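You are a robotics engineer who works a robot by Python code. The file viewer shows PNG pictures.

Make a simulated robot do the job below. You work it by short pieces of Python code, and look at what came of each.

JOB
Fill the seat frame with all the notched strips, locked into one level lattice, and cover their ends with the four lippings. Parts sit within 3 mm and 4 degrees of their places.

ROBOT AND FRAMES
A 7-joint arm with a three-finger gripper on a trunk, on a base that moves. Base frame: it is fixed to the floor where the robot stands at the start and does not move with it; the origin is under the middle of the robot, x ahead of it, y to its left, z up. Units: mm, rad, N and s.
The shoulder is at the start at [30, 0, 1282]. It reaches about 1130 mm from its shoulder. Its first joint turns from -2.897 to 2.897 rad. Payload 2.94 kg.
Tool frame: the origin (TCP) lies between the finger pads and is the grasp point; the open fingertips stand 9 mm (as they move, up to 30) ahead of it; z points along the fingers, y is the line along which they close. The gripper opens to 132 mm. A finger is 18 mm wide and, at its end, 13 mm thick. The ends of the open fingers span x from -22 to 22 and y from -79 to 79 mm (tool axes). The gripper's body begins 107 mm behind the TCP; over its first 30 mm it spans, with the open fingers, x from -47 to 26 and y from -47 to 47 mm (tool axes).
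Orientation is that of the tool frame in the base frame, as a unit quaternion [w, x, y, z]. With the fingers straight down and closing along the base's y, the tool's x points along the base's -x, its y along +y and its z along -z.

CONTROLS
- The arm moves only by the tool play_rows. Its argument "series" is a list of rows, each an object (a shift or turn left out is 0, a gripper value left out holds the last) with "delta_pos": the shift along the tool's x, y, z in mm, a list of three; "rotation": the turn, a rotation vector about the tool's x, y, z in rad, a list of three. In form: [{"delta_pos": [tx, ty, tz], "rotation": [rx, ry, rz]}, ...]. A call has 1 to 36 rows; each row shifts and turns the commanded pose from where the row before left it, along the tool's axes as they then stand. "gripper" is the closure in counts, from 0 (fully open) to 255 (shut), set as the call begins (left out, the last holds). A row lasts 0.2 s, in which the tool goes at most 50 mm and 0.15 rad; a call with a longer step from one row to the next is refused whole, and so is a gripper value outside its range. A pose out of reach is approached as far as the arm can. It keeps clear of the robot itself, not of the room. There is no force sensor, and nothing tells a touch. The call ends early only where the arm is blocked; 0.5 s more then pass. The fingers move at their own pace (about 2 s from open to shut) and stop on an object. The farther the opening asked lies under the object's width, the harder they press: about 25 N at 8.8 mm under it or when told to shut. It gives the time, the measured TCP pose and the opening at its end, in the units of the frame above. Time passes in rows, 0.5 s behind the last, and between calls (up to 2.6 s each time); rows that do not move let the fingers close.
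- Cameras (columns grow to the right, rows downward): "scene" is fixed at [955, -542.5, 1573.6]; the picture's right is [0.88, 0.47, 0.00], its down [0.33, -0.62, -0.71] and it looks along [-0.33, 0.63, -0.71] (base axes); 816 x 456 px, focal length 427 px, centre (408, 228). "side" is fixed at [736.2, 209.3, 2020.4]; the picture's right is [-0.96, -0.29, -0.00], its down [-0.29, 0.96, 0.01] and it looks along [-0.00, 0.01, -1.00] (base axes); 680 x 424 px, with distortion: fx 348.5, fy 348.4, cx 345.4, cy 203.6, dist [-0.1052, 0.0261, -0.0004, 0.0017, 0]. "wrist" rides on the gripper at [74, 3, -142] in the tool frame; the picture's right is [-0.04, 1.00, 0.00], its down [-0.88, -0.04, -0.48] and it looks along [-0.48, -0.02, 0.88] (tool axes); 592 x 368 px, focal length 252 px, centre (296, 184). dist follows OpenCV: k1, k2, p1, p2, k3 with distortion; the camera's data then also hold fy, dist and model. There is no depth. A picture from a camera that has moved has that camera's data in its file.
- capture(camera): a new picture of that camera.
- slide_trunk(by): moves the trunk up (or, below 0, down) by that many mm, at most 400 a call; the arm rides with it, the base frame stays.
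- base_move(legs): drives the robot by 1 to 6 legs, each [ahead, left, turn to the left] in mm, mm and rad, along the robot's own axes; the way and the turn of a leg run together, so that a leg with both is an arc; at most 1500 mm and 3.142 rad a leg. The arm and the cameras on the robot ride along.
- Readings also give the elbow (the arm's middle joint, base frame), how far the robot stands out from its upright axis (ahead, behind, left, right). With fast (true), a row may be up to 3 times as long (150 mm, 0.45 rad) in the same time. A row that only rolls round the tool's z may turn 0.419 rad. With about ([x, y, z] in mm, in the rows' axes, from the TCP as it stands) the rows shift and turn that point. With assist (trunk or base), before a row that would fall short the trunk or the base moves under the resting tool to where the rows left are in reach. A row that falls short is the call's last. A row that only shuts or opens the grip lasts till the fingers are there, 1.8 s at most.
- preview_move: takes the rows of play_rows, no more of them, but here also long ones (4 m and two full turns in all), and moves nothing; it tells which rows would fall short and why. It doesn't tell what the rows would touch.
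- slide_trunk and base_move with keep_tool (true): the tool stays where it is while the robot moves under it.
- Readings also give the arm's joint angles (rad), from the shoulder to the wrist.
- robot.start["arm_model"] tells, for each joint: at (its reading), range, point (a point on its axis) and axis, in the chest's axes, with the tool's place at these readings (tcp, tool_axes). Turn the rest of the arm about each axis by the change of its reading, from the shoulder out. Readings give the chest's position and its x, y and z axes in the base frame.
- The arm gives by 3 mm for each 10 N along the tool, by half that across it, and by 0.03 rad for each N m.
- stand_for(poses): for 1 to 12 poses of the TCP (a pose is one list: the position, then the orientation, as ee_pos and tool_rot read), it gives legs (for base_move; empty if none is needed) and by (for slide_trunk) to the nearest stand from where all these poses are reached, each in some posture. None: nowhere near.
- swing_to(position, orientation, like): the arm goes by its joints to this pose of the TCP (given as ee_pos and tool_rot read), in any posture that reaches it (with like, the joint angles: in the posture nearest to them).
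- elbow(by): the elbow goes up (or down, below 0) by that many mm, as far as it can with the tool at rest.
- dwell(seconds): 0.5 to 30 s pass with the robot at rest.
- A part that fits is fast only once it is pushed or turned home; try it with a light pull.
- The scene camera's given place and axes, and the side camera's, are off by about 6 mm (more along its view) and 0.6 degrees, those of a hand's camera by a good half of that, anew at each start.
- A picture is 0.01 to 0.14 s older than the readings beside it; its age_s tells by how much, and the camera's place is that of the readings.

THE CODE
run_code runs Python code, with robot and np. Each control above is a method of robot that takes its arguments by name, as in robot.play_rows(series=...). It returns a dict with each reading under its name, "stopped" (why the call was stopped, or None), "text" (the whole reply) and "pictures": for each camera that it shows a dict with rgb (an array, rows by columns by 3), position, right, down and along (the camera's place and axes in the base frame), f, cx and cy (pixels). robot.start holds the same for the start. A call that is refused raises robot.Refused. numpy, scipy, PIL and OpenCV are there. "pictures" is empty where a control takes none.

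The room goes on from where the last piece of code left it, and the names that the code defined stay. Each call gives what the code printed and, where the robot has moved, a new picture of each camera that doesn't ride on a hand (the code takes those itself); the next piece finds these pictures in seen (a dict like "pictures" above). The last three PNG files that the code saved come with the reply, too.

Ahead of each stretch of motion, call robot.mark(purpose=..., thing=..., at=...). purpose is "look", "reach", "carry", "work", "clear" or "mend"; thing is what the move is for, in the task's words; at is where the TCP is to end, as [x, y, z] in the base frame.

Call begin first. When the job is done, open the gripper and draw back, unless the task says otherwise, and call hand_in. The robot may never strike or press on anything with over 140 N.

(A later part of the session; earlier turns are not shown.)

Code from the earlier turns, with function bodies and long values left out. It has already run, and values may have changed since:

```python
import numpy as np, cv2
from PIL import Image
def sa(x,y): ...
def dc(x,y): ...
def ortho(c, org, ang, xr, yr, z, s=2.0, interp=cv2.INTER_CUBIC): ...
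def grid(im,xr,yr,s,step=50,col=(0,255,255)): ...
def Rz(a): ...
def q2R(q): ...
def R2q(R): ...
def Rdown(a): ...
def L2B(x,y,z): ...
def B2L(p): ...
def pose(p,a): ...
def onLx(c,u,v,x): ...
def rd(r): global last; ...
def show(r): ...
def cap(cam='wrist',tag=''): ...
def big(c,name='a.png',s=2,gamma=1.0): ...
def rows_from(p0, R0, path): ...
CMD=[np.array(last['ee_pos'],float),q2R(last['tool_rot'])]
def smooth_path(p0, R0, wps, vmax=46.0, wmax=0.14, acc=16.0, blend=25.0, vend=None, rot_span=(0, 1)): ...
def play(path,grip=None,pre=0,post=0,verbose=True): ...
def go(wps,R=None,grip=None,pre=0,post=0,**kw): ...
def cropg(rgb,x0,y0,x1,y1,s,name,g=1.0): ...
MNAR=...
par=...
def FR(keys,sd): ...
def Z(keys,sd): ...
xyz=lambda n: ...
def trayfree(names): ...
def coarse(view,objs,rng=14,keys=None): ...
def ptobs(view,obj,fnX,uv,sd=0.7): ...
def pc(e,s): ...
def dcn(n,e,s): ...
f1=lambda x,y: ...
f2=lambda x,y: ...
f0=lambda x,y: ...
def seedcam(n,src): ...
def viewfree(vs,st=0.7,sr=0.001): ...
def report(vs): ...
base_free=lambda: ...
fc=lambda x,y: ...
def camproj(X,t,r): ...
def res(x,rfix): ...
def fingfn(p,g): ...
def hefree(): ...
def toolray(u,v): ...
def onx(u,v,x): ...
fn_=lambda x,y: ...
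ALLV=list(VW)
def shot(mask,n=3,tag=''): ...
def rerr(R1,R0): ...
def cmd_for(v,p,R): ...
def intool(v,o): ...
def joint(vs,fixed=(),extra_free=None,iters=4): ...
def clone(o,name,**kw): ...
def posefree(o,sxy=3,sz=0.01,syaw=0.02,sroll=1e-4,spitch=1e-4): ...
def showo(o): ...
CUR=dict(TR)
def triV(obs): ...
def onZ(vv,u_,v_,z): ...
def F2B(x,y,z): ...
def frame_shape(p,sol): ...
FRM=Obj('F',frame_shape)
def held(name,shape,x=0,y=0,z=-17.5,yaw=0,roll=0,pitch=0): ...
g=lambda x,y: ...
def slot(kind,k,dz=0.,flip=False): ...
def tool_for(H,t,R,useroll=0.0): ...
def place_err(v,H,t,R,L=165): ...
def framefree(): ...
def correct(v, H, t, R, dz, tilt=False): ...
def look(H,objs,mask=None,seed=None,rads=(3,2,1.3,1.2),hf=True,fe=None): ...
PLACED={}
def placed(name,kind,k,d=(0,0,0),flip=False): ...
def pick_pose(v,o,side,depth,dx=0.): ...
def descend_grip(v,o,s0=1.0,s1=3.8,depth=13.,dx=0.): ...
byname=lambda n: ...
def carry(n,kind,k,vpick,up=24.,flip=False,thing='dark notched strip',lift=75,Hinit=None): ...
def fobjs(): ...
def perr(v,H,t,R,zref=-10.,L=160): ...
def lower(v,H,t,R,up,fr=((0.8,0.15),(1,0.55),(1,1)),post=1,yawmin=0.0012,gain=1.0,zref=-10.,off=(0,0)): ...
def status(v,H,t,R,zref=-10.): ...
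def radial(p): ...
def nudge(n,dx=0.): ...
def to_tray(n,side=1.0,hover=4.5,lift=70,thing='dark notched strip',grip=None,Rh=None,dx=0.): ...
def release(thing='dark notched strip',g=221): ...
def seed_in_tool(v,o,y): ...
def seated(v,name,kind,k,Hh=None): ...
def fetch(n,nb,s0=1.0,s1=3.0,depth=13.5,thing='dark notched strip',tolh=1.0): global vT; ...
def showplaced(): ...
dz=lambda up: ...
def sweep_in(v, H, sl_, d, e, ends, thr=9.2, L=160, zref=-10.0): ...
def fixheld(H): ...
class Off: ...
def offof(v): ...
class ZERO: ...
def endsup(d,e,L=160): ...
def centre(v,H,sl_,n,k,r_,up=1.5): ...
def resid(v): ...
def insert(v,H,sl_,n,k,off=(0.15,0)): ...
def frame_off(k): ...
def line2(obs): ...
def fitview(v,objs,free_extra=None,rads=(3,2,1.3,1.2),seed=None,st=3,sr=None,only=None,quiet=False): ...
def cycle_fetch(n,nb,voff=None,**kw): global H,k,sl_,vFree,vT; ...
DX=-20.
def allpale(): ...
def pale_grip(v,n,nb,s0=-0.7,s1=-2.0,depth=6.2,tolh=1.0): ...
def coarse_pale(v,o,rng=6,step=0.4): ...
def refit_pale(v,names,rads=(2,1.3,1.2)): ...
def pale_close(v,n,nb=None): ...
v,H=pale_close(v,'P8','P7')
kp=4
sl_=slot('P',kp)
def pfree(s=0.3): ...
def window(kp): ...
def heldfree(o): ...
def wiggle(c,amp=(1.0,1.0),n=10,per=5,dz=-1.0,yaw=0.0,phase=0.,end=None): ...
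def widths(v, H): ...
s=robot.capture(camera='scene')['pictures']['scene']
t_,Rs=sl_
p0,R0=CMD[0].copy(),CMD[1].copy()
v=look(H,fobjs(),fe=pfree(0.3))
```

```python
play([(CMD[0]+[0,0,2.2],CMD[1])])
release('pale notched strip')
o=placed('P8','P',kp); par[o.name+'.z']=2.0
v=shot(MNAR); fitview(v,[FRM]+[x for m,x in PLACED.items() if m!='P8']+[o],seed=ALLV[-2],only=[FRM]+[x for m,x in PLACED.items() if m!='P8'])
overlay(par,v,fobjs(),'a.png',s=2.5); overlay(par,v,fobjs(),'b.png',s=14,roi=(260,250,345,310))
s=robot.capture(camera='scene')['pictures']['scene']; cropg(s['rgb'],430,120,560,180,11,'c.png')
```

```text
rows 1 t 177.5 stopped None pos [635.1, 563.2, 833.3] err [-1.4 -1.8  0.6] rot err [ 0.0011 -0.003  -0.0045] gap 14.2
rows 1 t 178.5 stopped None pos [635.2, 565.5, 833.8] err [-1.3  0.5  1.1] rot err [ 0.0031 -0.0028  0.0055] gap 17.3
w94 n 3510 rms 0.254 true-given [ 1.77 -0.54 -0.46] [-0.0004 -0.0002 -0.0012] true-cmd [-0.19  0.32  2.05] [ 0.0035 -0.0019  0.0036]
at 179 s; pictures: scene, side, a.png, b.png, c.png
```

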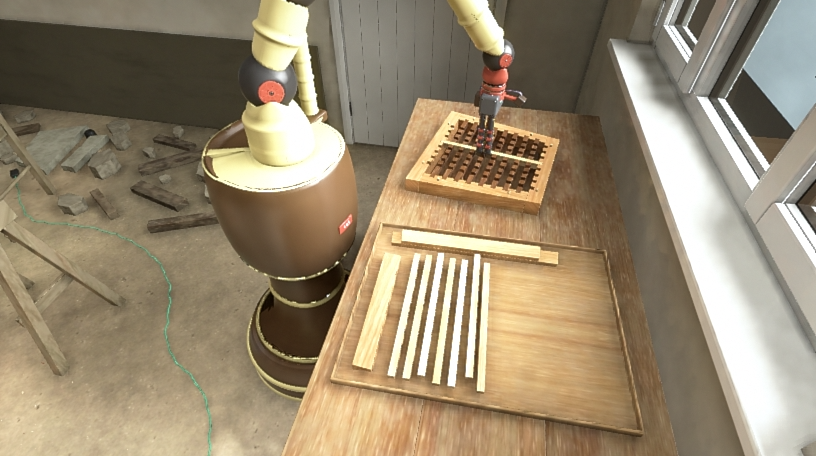

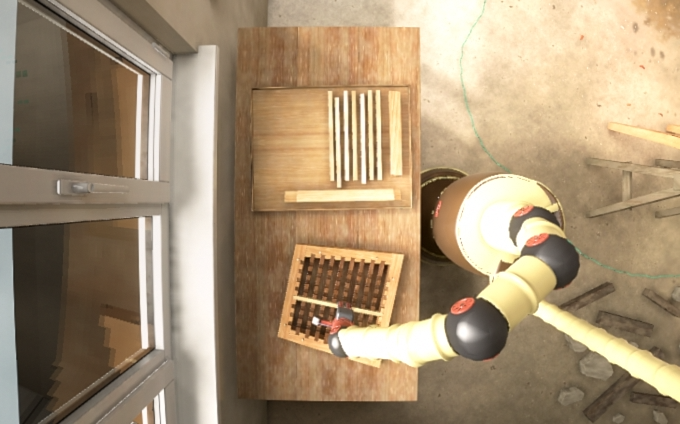

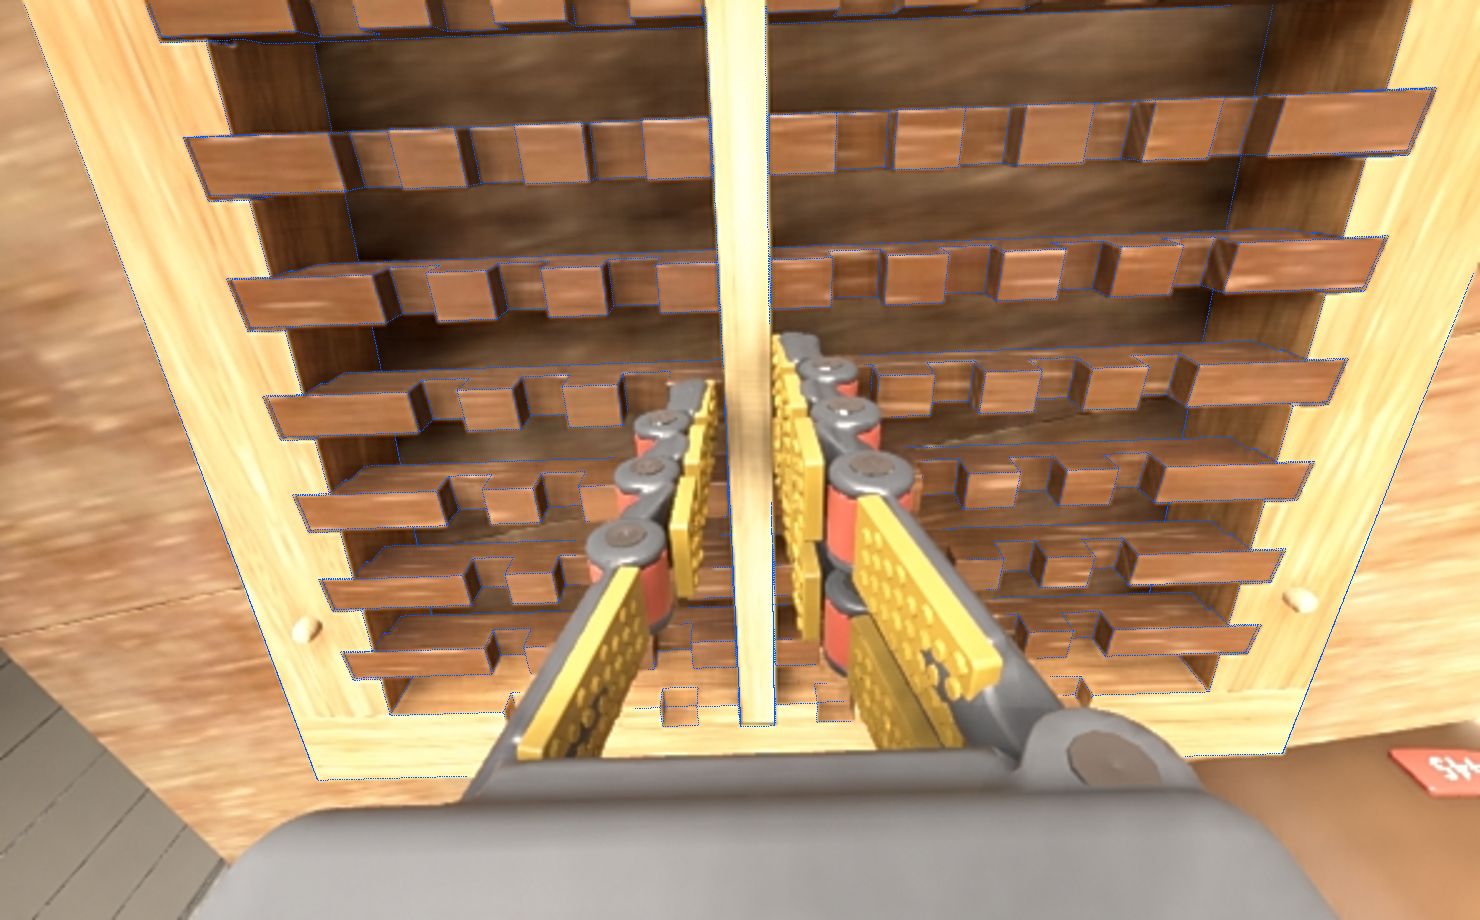

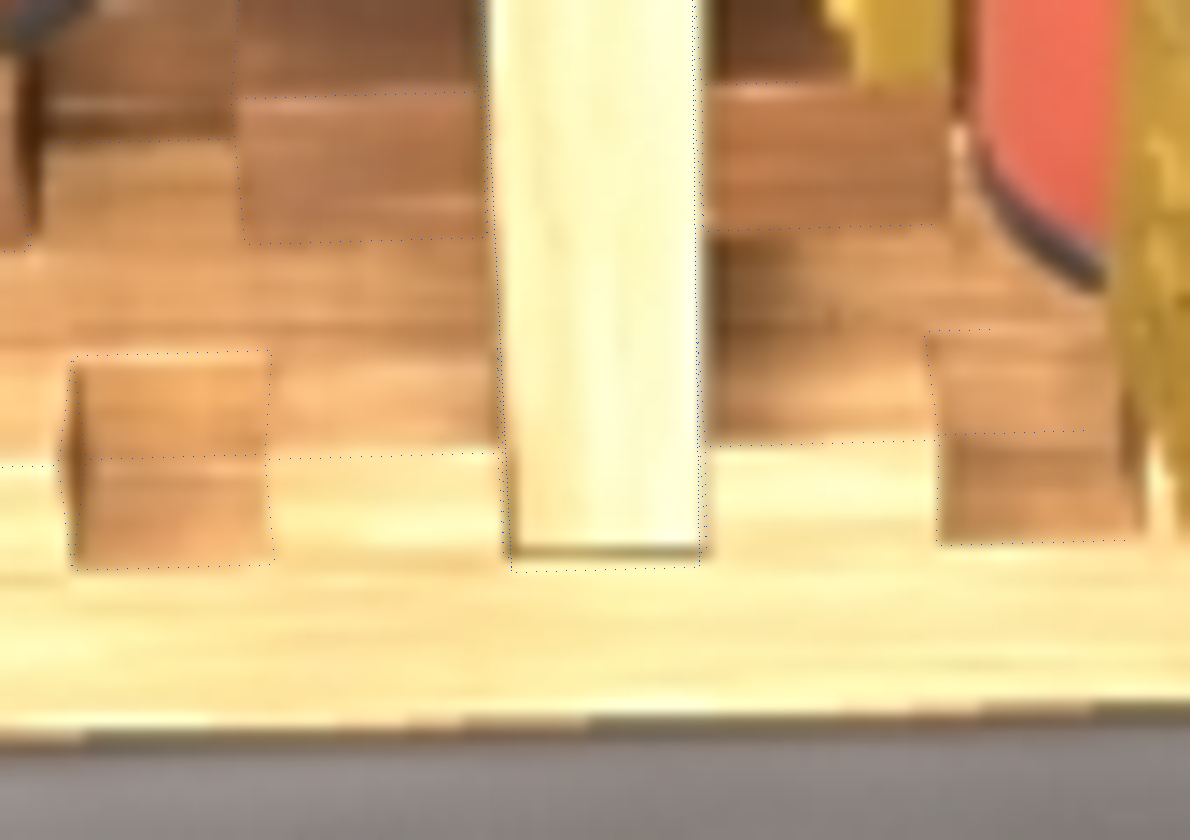

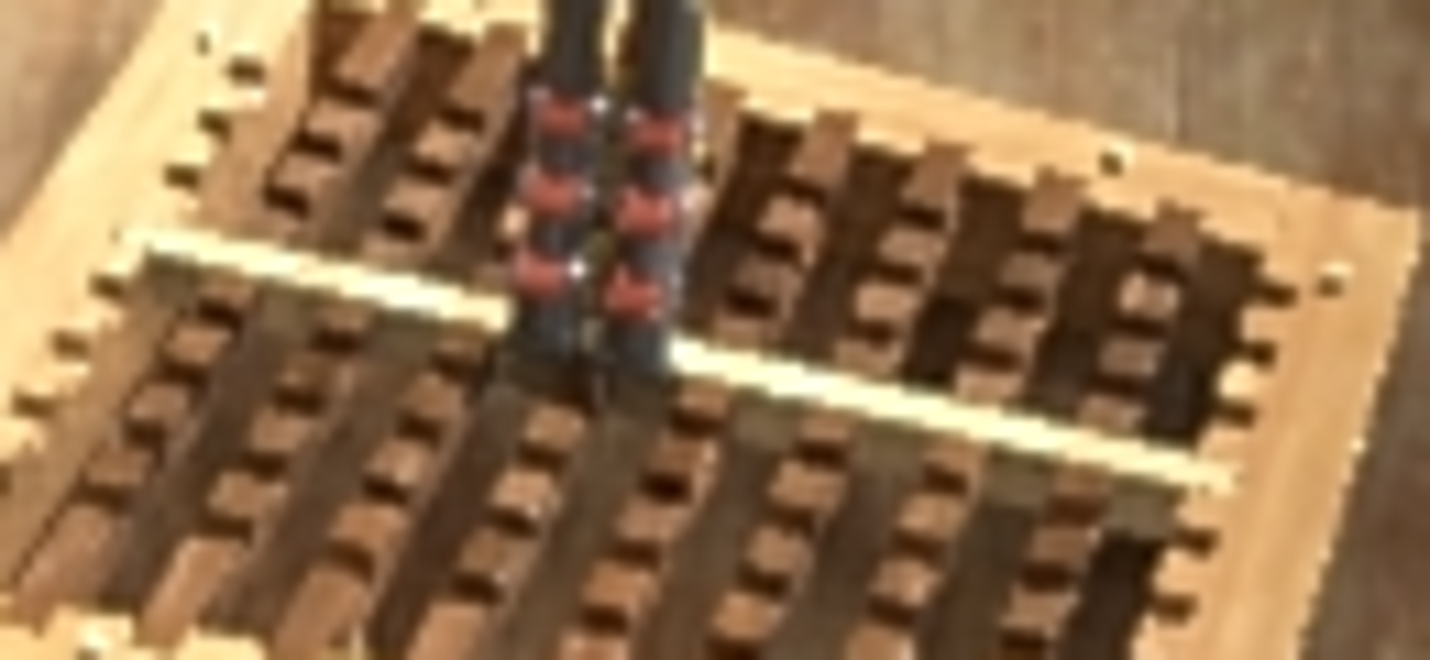

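```python
TIP=31.3; par['inP8.z']=-0.1
fitview(v,fobjs(),pfree(0.3),rads=(1.5,1.2)); showplaced()
def pick_pose(v,o,side,depth,dx=0.):
    t,R=o.pose(Dflt(par)); pt,Rt=v.tool(Dflt(par))
    des=t+R@[dx,-side,0]+[0,0,TIP-depth]
    _,e=intool(v,o)
    return v.cmd[0]+(des-pt),Rz(e[0])@v.cmd[1]
def hover_pale(n,nb,s0=-0.8):
    to_tray(n,side=s0,hover=5.5,thing='pale notched strip',dx=DX,lift=55)
    v=look(None,list(CUR.values()),MNAR,seed=ZERO,rads=(4,3,2))
    refit_pale(v,[n,nb]); a,e=intool(v,CUR[n]); print('  hover',a.round(2),e.round(4))
    if nb: b,_=intool(v,CUR[nb]); print('  gap to neighbour %.1f'%(abs(a[1]-b[1])-13.9))
    return v
vT=Off([0.,-0.5,1.5],[0.001,-0.0043,-0.002])
v=hover_pale('P7','P6'); overlay(par,v,list(CUR.values()),'a.png',s=2)
```

```text
w94 n 3587 rms 0.228 true-given [ 1.75 -0.48 -0.46] [-0.0007 -0.0002 -0.0011] true-cmd [-0.21  0.39  2.05] [ 0.0032 -0.0019  0.0036]
    D1 along -0.02 across 0.17 z -0.14 yaw 0.0004
    D2 along 0.07 across 0.50 z -0.06 yaw -0.0005
    D3 along 0.11 across 0.05 z -0.09 yaw -0.0006
    D4 along -0.24 across -0.22 z -0.06 yaw 0.0003
    D5 along 0.06 across 0.27 z -0.14 yaw -0.0005
    D6 along -0.23 across 0.26 z -0.08 yaw -0.0012
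    D7 along 0.17 across 0.10 z -0.08 yaw -0.0003
    D8 along 0.16 across 0.38 z -0.09 yaw 0.0000
    P8 along 0.00 across -0.10 z -0.10 yaw 0.0007
rows 21 t 183.5 stopped None pos [851.6, 14.3, 816.0] err [ 1.5 -0.8 -2.4] rot err [-0.0004  0.0041 -0.0019] gap 17.3
w95 n 2273 rms 0.143 true-given [-0.58 -0.48 -0.13] [ 0.0031 -0.001   0.0004] true-cmd [-0.01 -0.28 -1.01] [ 0.0021  0.0007 -0.0001]
w95 n 2278 rms 0.141 true-given [-0.53 -0.48  0.14] [ 0.0032 -0.002   0.0005] true-cmd [ 0.04 -0.28 -0.75] [ 0.0022 -0.0003  0.    ]
  hover [ 20.18  -0.73 -33.21] [-0.0016 -0.0024  0.0034]
  gap to neighbour 9.5
at 183 s; pictures: scene, side, a.png
```

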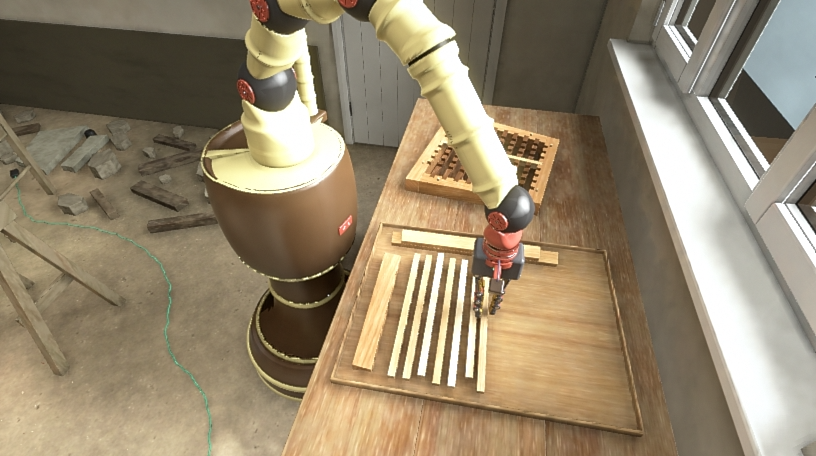

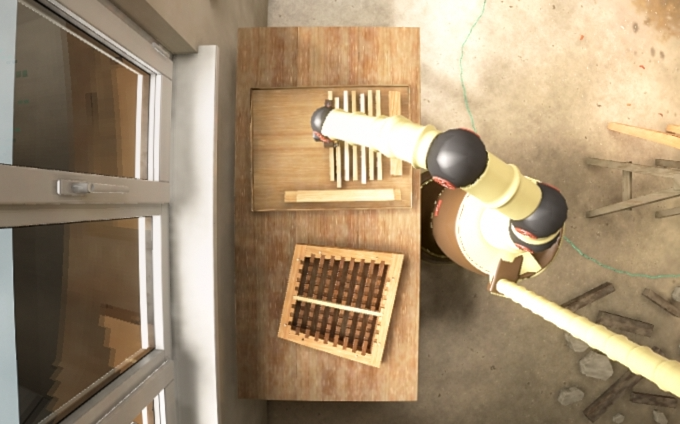

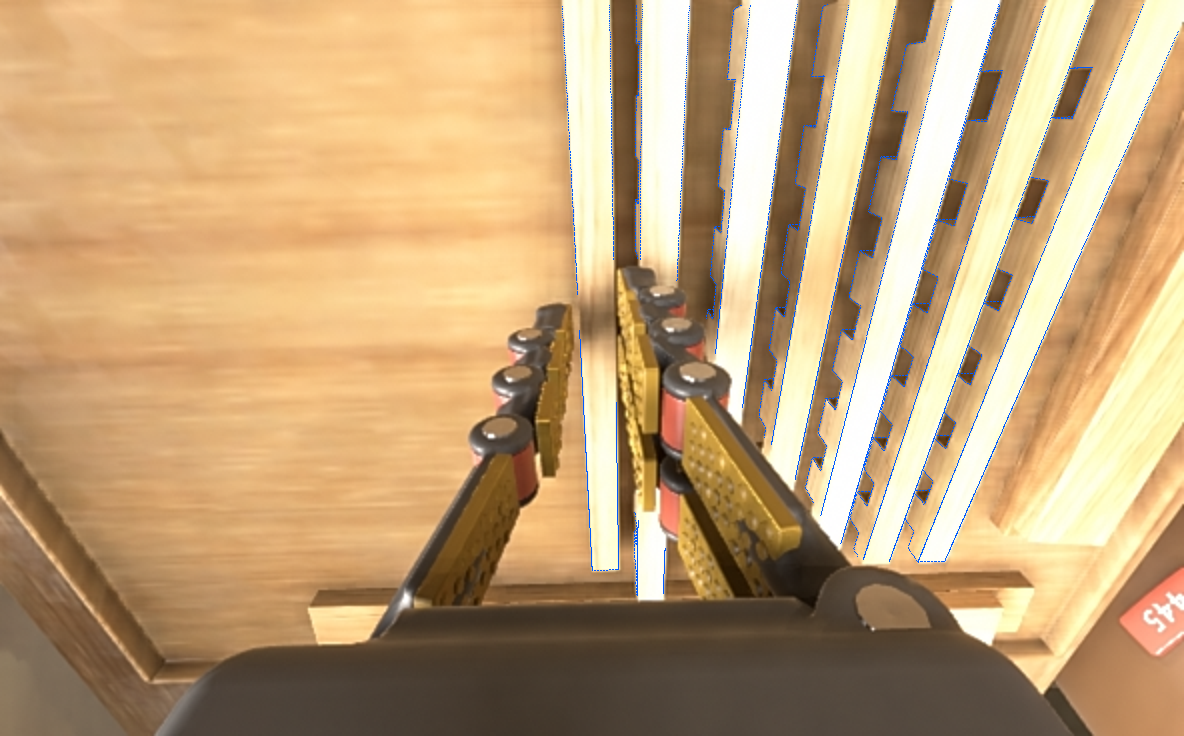

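```python
pa,_=pick_pose(v,CUR['P7'],-0.7,1.0,DX); pb,_=pick_pose(v,CUR['P7'],-0.8,3.3,DX)
play([(pa,CMD[1]),(pb,CMD[1])])
v1=look(None,list(CUR.values()),MNAR,rads=(3,2)); refit_pale(v1,['P7','P6']); a,e=intool(v1,CUR['P7']); b,_=intool(v1,CUR['P6']); print(a.round(2),b.round(2))
if a[2]>-29.8:
    gap=a[1]-b[1]-13.9; s1=min(-2.0,-1.7-(16.5-gap))
    pa,_=pick_pose(v1,CUR['P7'],(a[1]+s1)/2,3.3,DX); pb,_=pick_pose(v1,CUR['P7'],s1+0.7,4.0,DX); pd,_=pick_pose(v1,CUR['P7'],s1,6.2,DX)
    play([(pa,CMD[1]),(pb,CMD[1]),(pd,CMD[1])])
    v=look(None,list(CUR.values()),MNAR,rads=(4,3,2)); nudge('P7'); seed_in_tool(v,CUR['P7'],0); refit_pale(v,['P7','P6']); a,e=intool(v,CUR['P7']); b,_=intool(v,CUR['P6']); print(a.round(2),e.round(4),b.round(2))
    overlay(par,v,list(CUR.values()),'a.png',s=2)
```

```text
rows 2 t 184.0 stopped None pos [850.7, 16.2, 813.4] err [0.6 1.2 0.3] rot err [-0.0004  0.0041 -0.0019] gap 16.7
w96 n 2311 rms 0.156 true-given [ 0.13 -0.02  1.11] [ 0.0026 -0.0031  0.0004] true-cmd [-0.08  0.45  2.74] [ 0.002  -0.0001 -0.0004]
w96 n 2284 rms 0.152 true-given [ 0.16 -0.02  1.2 ] [ 0.0026 -0.0035  0.0005] true-cmd [-0.06  0.45  2.84] [ 0.002  -0.0005 -0.0003]
[ 20.96  -0.87 -31.54] [ -3.01 -23.91 -31.67]
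at 184 s; pictures: scene, side
```

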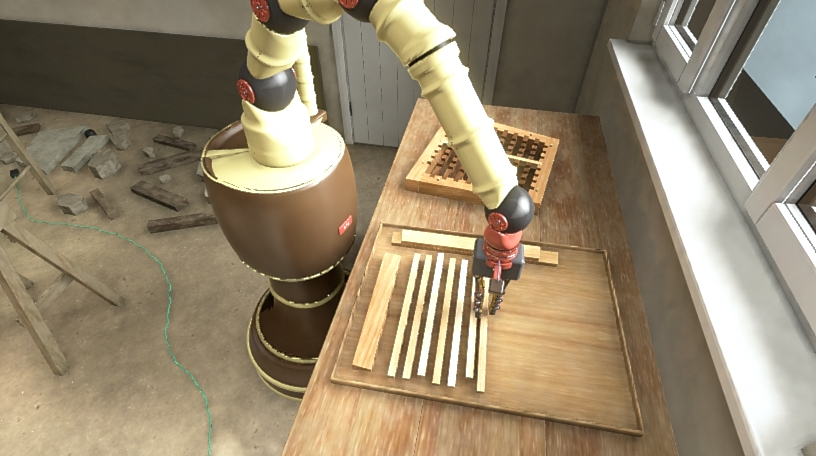

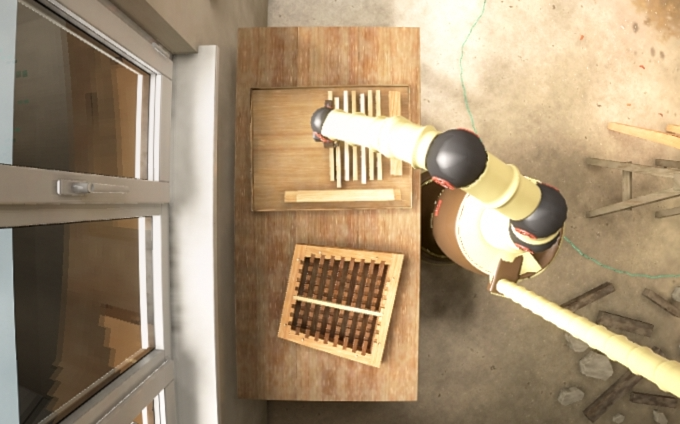

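```python
robot.mark(purpose='mend',thing='pale notched strip',at=[float(x) for x in CMD[0]])
t,R=CUR['P7'].pose(Dflt(par)); p0=CMD[0].copy(); ey=R[:,1]
# now 3.4 mm of overtravel; z offsets are from here
seq=[(0.5,5.5),(5.8,5.5),(6.0,1.3),(8.5,1.3),(11.5,1.3),(14.0,1.3),(14.0,5.5),(8.0,6.0)]
play([(p0+ey*y+[0,0,z],CMD[1]) for y,z in seq],post=2)
v=look(None,list(CUR.values()),MNAR,rads=(4,3,2)); o=nudge('P7'); coarse_pale(v,o,rng=12,step=1.0); refit_pale(v,['P7','P6']); a,e=intool(v,CUR['P7']); b,_=intool(v,CUR['P6']); print(a.round(2),e.round(4),b.round(2),'gap',a[1]-b[1]-13.9)
overlay(par,v,list(CUR.values()),'a.png',s=2)
```

```text
rows 10 t 186.2 stopped None pos [858.0, 19.5, 816.8] err [ 0.3  1.9 -2.3] rot err [ 0.0008  0.0057 -0.0019] gap 17.1
w97 n 2153 rms 0.174 true-given [-0.26 -0.65  0.47] [ 0.0005 -0.0051  0.0005] true-cmd [0.64 1.57 0.2 ] [ 0.0022 -0.0006 -0.0001]
w97 n 2421 rms 0.156 true-given [-0.37 -0.72  0.16] [ 0.0009 -0.0043  0.0001] true-cmd [ 0.52  1.5  -0.11] [ 0.0026  0.0002 -0.0006]
[ 21.47  -3.15 -34.58] [-0.0053 -0.0029  0.0038] [ -2.04 -33.14 -34.77] gap 16.085972083576436
at 186 s; pictures: scene, side, a.png
```

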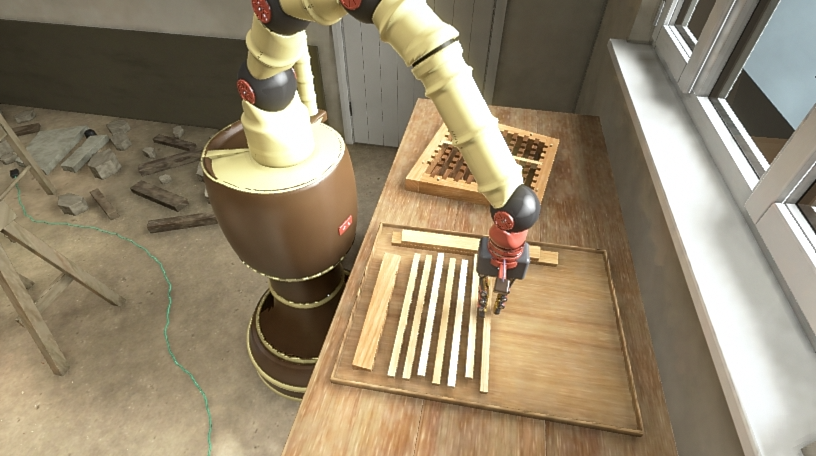

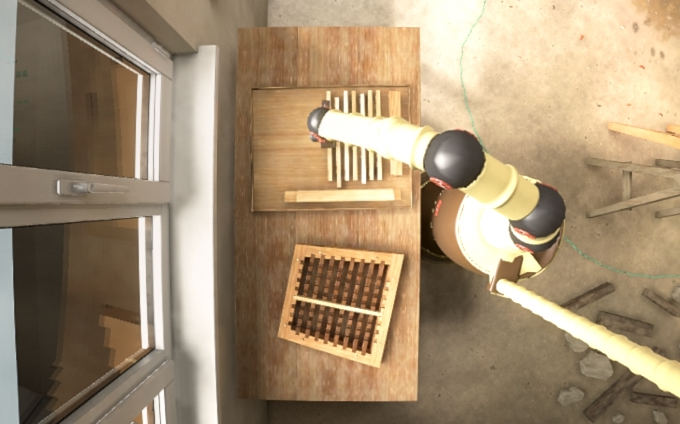

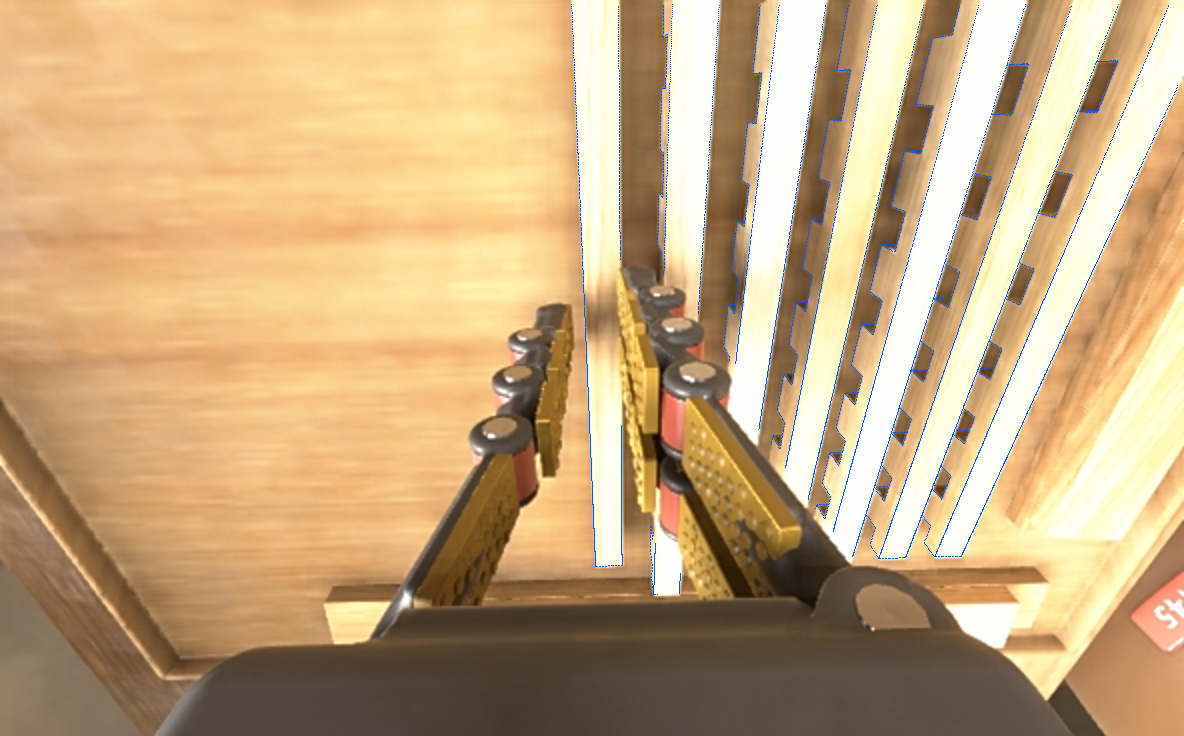

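```python
import inspect,sys
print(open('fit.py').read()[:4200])
overlay(par,v,list(CUR.values()),'a.png',s=2)
Image.fromarray(seen['scene']['rgb']).resize((1632,912),Image.BICUBIC).save('b.png')
print(intool(v,CUR['P7']),intool(v,CUR['P6']),CMD[0],last['joint angles'])
```

```text
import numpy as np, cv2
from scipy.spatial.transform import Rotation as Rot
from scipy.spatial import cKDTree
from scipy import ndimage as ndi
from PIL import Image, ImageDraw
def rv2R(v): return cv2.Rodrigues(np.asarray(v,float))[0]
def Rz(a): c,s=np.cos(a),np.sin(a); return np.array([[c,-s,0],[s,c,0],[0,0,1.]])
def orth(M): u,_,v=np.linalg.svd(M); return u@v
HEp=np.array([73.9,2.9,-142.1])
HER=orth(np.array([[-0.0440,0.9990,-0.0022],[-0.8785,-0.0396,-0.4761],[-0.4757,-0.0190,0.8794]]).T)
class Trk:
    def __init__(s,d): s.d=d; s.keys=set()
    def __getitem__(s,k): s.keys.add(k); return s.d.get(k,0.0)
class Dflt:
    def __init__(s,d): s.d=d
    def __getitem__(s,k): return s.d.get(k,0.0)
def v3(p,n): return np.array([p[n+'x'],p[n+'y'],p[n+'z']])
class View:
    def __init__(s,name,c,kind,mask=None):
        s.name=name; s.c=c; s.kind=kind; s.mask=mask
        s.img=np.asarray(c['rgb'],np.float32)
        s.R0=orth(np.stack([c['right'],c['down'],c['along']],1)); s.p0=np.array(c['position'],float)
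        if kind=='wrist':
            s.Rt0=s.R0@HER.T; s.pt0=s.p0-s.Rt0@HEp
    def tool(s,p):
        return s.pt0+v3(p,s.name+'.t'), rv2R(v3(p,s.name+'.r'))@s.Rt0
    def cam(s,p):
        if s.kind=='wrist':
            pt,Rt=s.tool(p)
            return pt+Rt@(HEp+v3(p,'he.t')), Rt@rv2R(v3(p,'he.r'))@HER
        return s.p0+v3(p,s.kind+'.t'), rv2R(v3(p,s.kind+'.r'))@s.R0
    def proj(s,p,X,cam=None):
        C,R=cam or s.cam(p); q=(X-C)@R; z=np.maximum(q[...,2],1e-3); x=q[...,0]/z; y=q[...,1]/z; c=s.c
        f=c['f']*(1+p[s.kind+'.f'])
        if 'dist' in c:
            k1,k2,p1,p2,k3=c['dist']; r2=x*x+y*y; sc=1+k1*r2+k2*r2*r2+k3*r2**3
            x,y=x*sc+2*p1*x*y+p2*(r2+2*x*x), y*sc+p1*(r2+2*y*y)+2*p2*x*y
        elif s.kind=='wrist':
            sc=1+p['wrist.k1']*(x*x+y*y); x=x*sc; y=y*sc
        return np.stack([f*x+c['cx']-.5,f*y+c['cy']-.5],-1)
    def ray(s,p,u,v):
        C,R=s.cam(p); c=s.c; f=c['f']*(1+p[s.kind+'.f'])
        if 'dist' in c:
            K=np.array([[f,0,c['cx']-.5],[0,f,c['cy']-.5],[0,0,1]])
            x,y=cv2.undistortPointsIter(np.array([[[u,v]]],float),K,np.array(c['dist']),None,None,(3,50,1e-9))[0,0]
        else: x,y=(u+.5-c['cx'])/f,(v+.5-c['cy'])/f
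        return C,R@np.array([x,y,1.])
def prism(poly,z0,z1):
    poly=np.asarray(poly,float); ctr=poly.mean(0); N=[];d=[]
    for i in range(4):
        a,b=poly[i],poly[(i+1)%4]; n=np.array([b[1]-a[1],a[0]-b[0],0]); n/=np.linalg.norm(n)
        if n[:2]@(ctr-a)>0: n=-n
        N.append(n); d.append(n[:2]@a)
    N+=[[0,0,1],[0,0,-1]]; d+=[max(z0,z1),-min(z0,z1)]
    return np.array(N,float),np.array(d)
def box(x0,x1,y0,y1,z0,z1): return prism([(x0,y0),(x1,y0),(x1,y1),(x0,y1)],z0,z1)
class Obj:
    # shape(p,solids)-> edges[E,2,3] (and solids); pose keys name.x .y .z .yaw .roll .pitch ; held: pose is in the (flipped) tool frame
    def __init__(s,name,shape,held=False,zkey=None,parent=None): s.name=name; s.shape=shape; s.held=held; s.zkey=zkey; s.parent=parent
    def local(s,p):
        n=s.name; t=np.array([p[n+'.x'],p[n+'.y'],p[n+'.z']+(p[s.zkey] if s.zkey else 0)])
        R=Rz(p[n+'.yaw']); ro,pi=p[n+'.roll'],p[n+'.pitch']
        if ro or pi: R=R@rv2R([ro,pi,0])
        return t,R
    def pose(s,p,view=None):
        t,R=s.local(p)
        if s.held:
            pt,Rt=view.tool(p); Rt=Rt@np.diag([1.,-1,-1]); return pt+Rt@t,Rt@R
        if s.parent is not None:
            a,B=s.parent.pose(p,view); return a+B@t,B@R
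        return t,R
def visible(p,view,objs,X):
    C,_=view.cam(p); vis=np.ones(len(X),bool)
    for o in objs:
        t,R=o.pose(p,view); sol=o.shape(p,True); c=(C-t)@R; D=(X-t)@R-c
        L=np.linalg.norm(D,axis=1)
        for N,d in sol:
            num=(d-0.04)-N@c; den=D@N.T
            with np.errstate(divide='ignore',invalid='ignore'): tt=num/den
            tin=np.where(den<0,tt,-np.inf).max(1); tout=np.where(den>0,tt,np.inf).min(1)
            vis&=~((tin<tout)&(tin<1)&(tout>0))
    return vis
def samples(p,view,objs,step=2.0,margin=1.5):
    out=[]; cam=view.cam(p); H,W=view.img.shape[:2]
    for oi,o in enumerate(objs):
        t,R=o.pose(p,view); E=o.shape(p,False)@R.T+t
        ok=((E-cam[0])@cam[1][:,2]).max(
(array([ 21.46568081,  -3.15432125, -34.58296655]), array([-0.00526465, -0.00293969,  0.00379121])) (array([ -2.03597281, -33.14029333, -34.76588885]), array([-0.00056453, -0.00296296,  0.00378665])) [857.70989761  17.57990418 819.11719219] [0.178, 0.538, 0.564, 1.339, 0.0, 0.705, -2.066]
at 186 s; pictures: a.png, b.png
```

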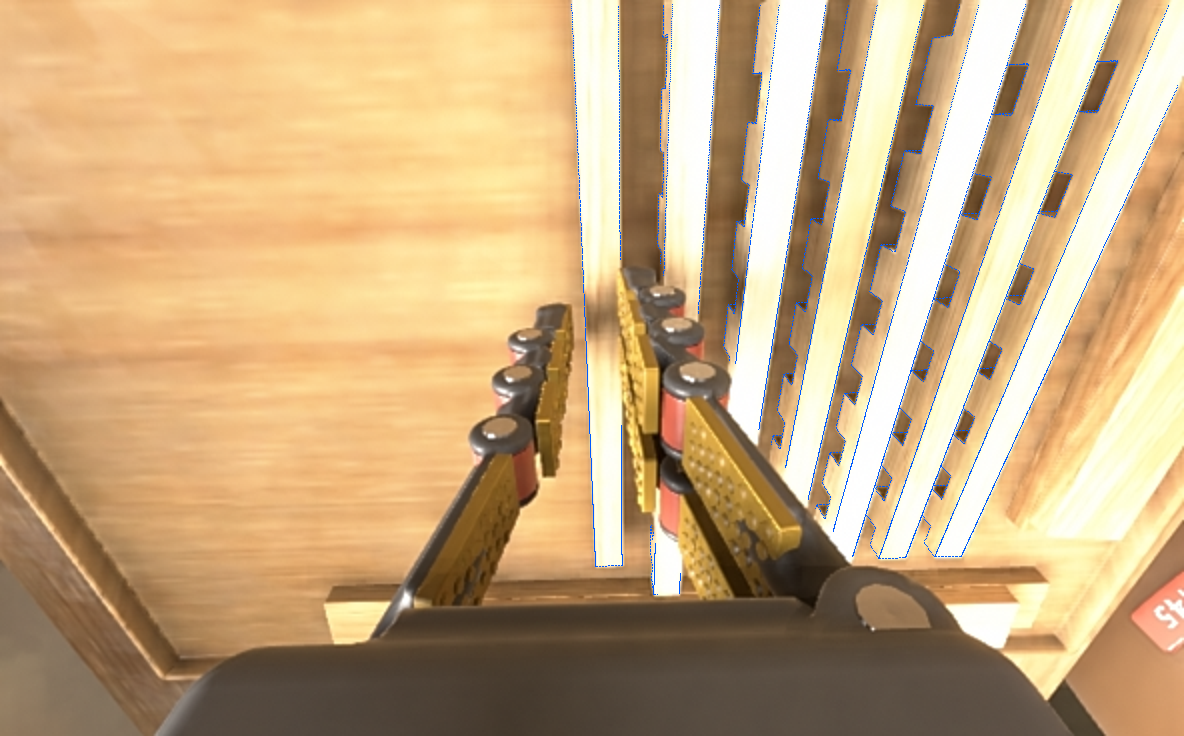

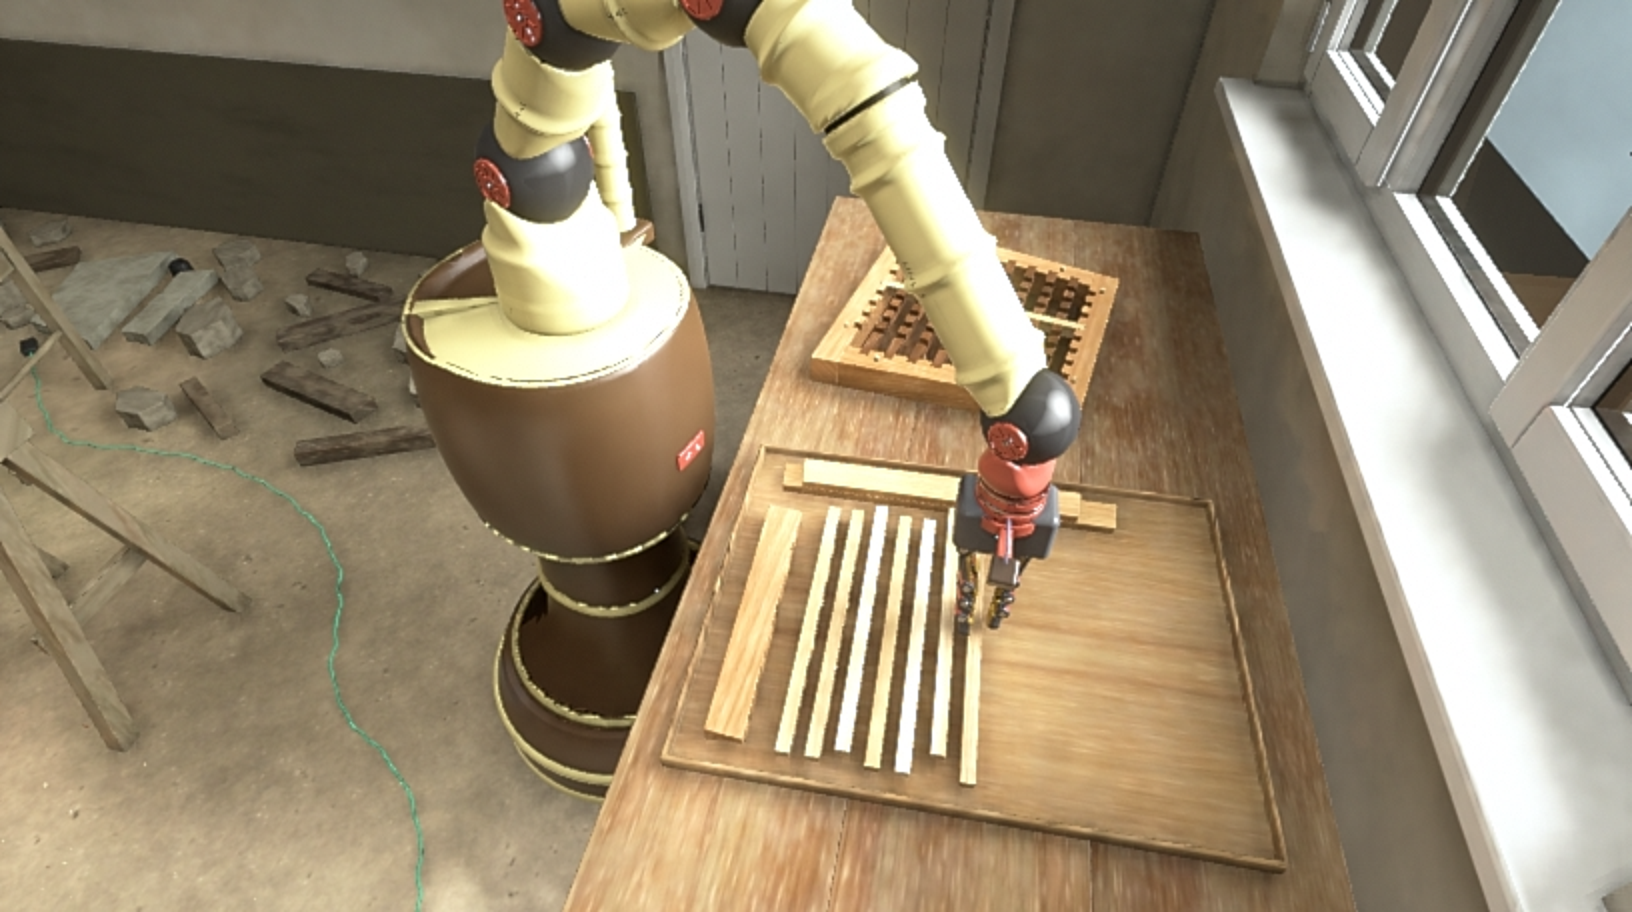

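```python
def pale_grip(v,n,nb,s0=-0.4,s1=-1.2,depth=6.6,tolh=1.0):
    a,e=intool(v,CUR[n])
    if abs(a[1]-s0)>tolh or a[2]>-32.5:
        p_,R_=pick_pose(v,CUR[n],s0+0.15*(a[1]-s0),-2.6,DX)
        R_=R_ if abs(rerr(R_,CMD[1])[2])>0.004 else CMD[1]
        play([(CMD[0]+(p_-CMD[0])*np.array([a_,a_,b]),R_) for a_,b in ((0.7,0.4),(1,1))],post=1)
        v=look(None,list(CUR.values()),MNAR,rads=(3,2,1.3,1.2)); a,e=intool(v,CUR[n]); print('  hover2',a.round(2),e.round(4))
        if abs(a[1]-s0)>1.3: return v,a,e
    pa,R_=pick_pose(v,CUR[n],s0,0.0,DX); pb,_=pick_pose(v,CUR[n],(s0+s1)/2,3.5,DX); pd,_=pick_pose(v,CUR[n],s1,depth,DX)
    R_=R_ if abs(rerr(R_,CMD[1])[2])>0.004 else CMD[1]
    play([(pa,R_),(pb,R_),(pd,R_)])
    v=look(None,list(CUR.values()),MNAR,rads=(4,3,2)); refit_pale(v,[n,nb]); a,e=intool(v,CUR[n]); print('  astride',a.round(2),e.round(4))
    return v,a,e
robot.mark(purpose='reach',thing='pale notched strip',at=[float(x) for x in pick_pose(v,CUR['P7'],-1,6.6,DX)[0]])
v,a,e=pale_grip(v,'P7','P6')
overlay(par,v,list(CUR.values()),'a.png',s=2)
```

```text
rows 3 t 187.0 stopped None pos [857.7, 16.7, 818.1] err [ 1.8  1.2 -0.3] rot err [0.0008 0.0057 0.0033] gap 17.1
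w98 n 2417 rms 0.136 true-given [-1.19 -0.21  1.93] [ 0.0015 -0.0018 -0.001 ] true-cmd [0.69 0.42 0.12] [ 0.0031 -0.      0.0049]
  hover2 [ 19.03  -0.62 -34.08] [-0.0055 -0.0033  0.0034]
rows 3 t 188.1 stopped None pos [856.1, 17.1, 807.0] err [-0.   0.4 -1.9] rot err [0.0024 0.0045 0.0032] gap 17.1
w99 n 2493 rms 0.145 true-given [-0.94 -0.01  0.59] [ 0.0006 -0.0017 -0.0016] true-cmd [-0.02 -0.22 -0.02] [0.0028 0.0011 0.0015]
w99 n 2475 rms 0.143 true-given [-0.93  0.01  0.69] [ 0.0006 -0.0022 -0.0014] true-cmd [-0.   -0.19  0.08] [0.0028 0.0006 0.0016]
  astride [ 19.42  -0.16 -24.6 ] [ 0.0035 -0.0033  0.0041]
at 188 s; pictures: scene, side, a.png
```

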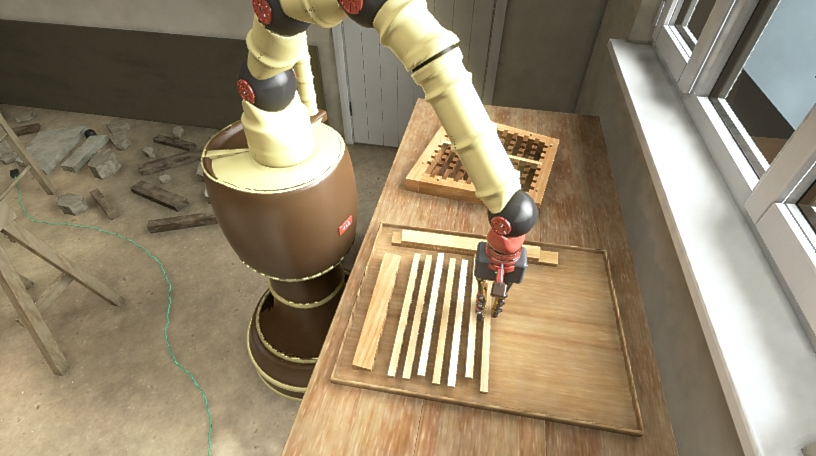

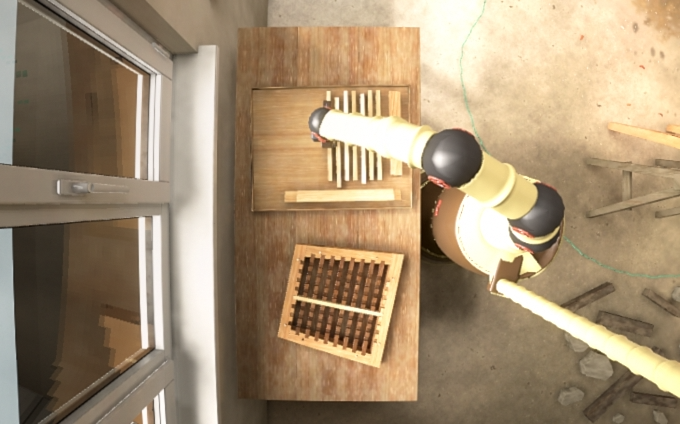

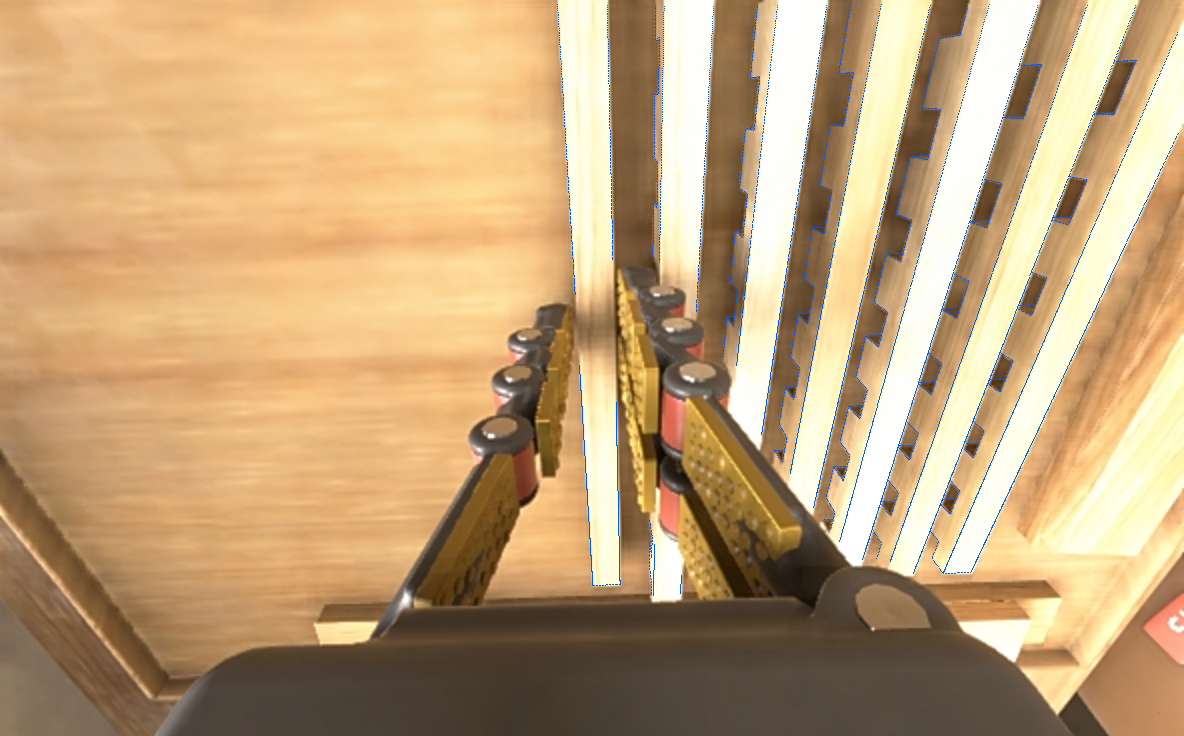

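```python
vF=Off((0.4,-1.0,1.0),(0.0044,0,-0.002))
print(cmd_for(vF,np.zeros(3),np.eye(3)))
def carry_pale(H,kp,up=24.5):
    global sl_
    sl_=slot('P',kp); t_,R_s=sl_
    pt,Rt=tool_for(H,t_+[0,0,up],R_s); p_,R_=cmd_for(vF,pt,Rt)
    robot.mark(purpose='carry',thing='pale notched strip',at=[float(a) for a in p_-[0,0,up-7]])
    p0=CMD[0].copy(); zc=p_[2]+35
    go([np.r_[p0[:2],zc],np.r_[p_[:2],zc],p_],R_,post=2,blend=[35,28],acc=12,vend=6,rot_span=(0.12,0.82))
    par[H.name+'.roll']=0
    v=look(H,fobjs(),seed=ZERO,rads=(4,3,2,1.3,1.2)); d,e,ends=status(v,H,*sl_); return v,d,e,ends
v,H=pale_close(v,'P7','P6'); CUR.pop('P7'); kp=3
v,d,e,ends=carry_pale(H,kp)
overlay(par,v,fobjs()+[H],'a.png',s=2)
```

```text
(array([-0.4,  1. , -1. ]), array([[ 9.99998000e-01, -1.99999221e-03, -4.39999143e-06],
       [ 1.99999221e-03,  9.99988320e-01,  4.39998287e-03],
       [-4.39999143e-06, -4.39998287e-03,  9.99990320e-01]]))
rows 1 t 189.0 stopped None pos [855.7, 17.5, 807.3] err [-0.4  0.8 -1.6] rot err [0.002  0.0073 0.0032] gap 13.9
w100 n 2559 rms 0.151 true-given [-0.84 -0.04  0.51] [ 0.0005 -0.0021 -0.0011] true-cmd [-0.34  0.13  0.2 ] [0.0025 0.0016 0.0019]
  gripped [ 20.04   0.28 -24.71] [ 0.0029 -0.0033  0.0051]
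rows 21 t 194.1 stopped None pos [635.8, 533.0, 851.8] err [-1.5  0.1  0.6] rot err [0.0004 0.0045 0.0023] gap 13.9
w101 n 3392 rms 0.242 true-given [ 0.69  0.05 -0.02] [ 0.0007  0.0002 -0.0018] true-cmd [-1.25  0.45  0.94] [0.0025 0.005  0.0016]
  in hand [ 20.04   0.24 -24.72] [ 0.0025 -0.0034  0.    ] q [-0.782, 0.353, 0.613, 1.52, 0.003, 0.661, -2.454]
  >> along -1.68 across 1.58 up 24.33 ends [2.11 1.05] endsup [23.52 25.15] yaw 0.0033 roll -0.0014
at 194 s; pictures: scene, side, a.png
```

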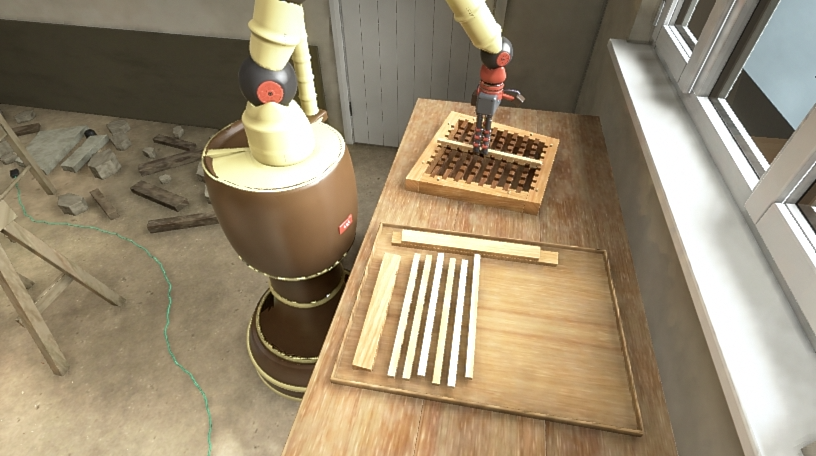

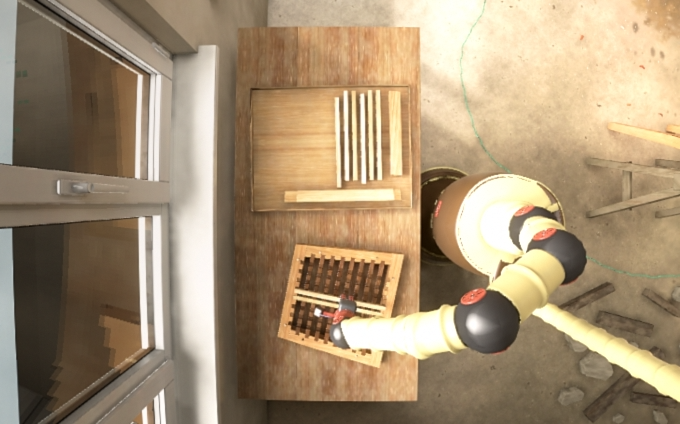

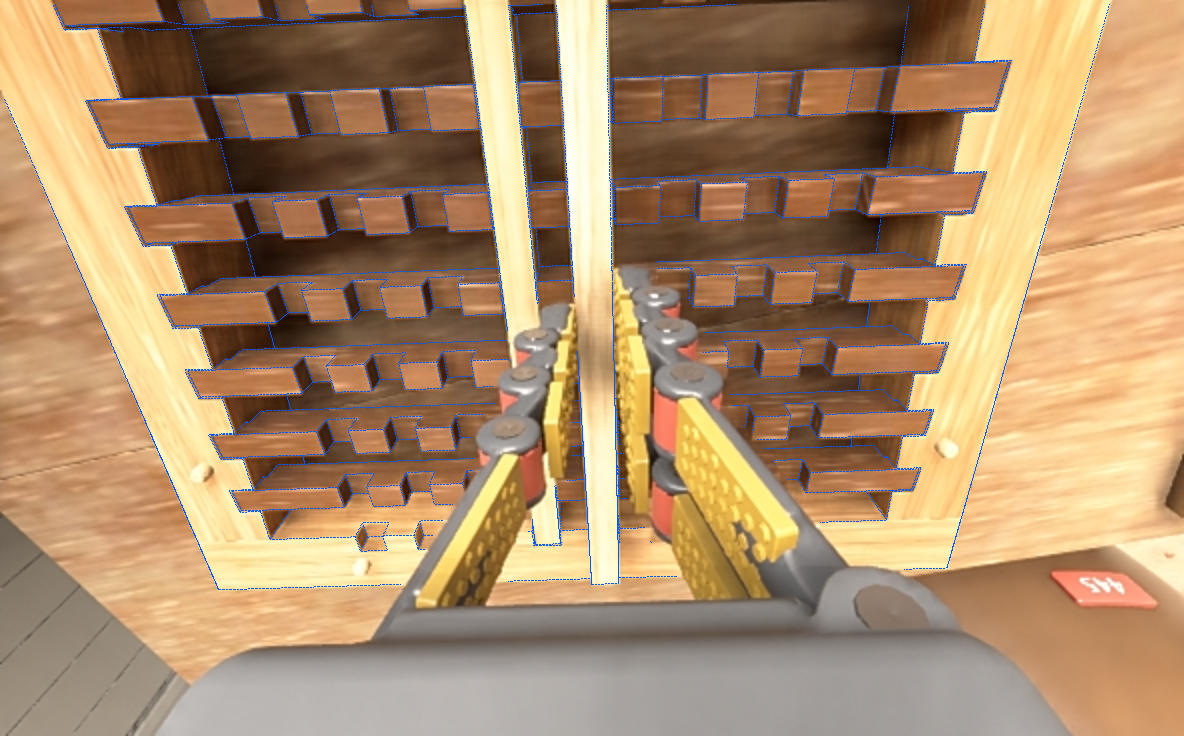

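```python
off=window(kp)
lower(v,H,*sl_,21.6,fr=((0.7,0.5),(1,1)),post=1,gain=0.9,off=off)
v=look(H,fobjs()); d,e,ends=status(v,H,*sl_)
```

```text
window along -0.11..0.38 across -0.36..0.43
rows 3 t 194.9 stopped None pos [638.3, 531.0, 849.6] err [-0.7 -0.7  1.2] rot err [0.0004 0.0045 0.0056] gap 13.9
w102 n 3734 rms 0.234 true-given [0.17 0.15 0.37] [ 0.0003 -0.0008 -0.0006] true-cmd [-0.32 -0.02  0.94] [0.0022 0.0052 0.0051]
  in hand [ 20.04   0.22 -24.71] [ 0.0024 -0.0033  0.    ] q [-0.777, 0.358, 0.614, 1.517, 0.005, 0.656, -2.461]
  >> along 0.83 across -0.39 up 21.60 ends [ 0.13 -0.91] endsup [20.74 22.47] yaw 0.0033 roll -0.0017
at 195 s; pictures: scene, side
```

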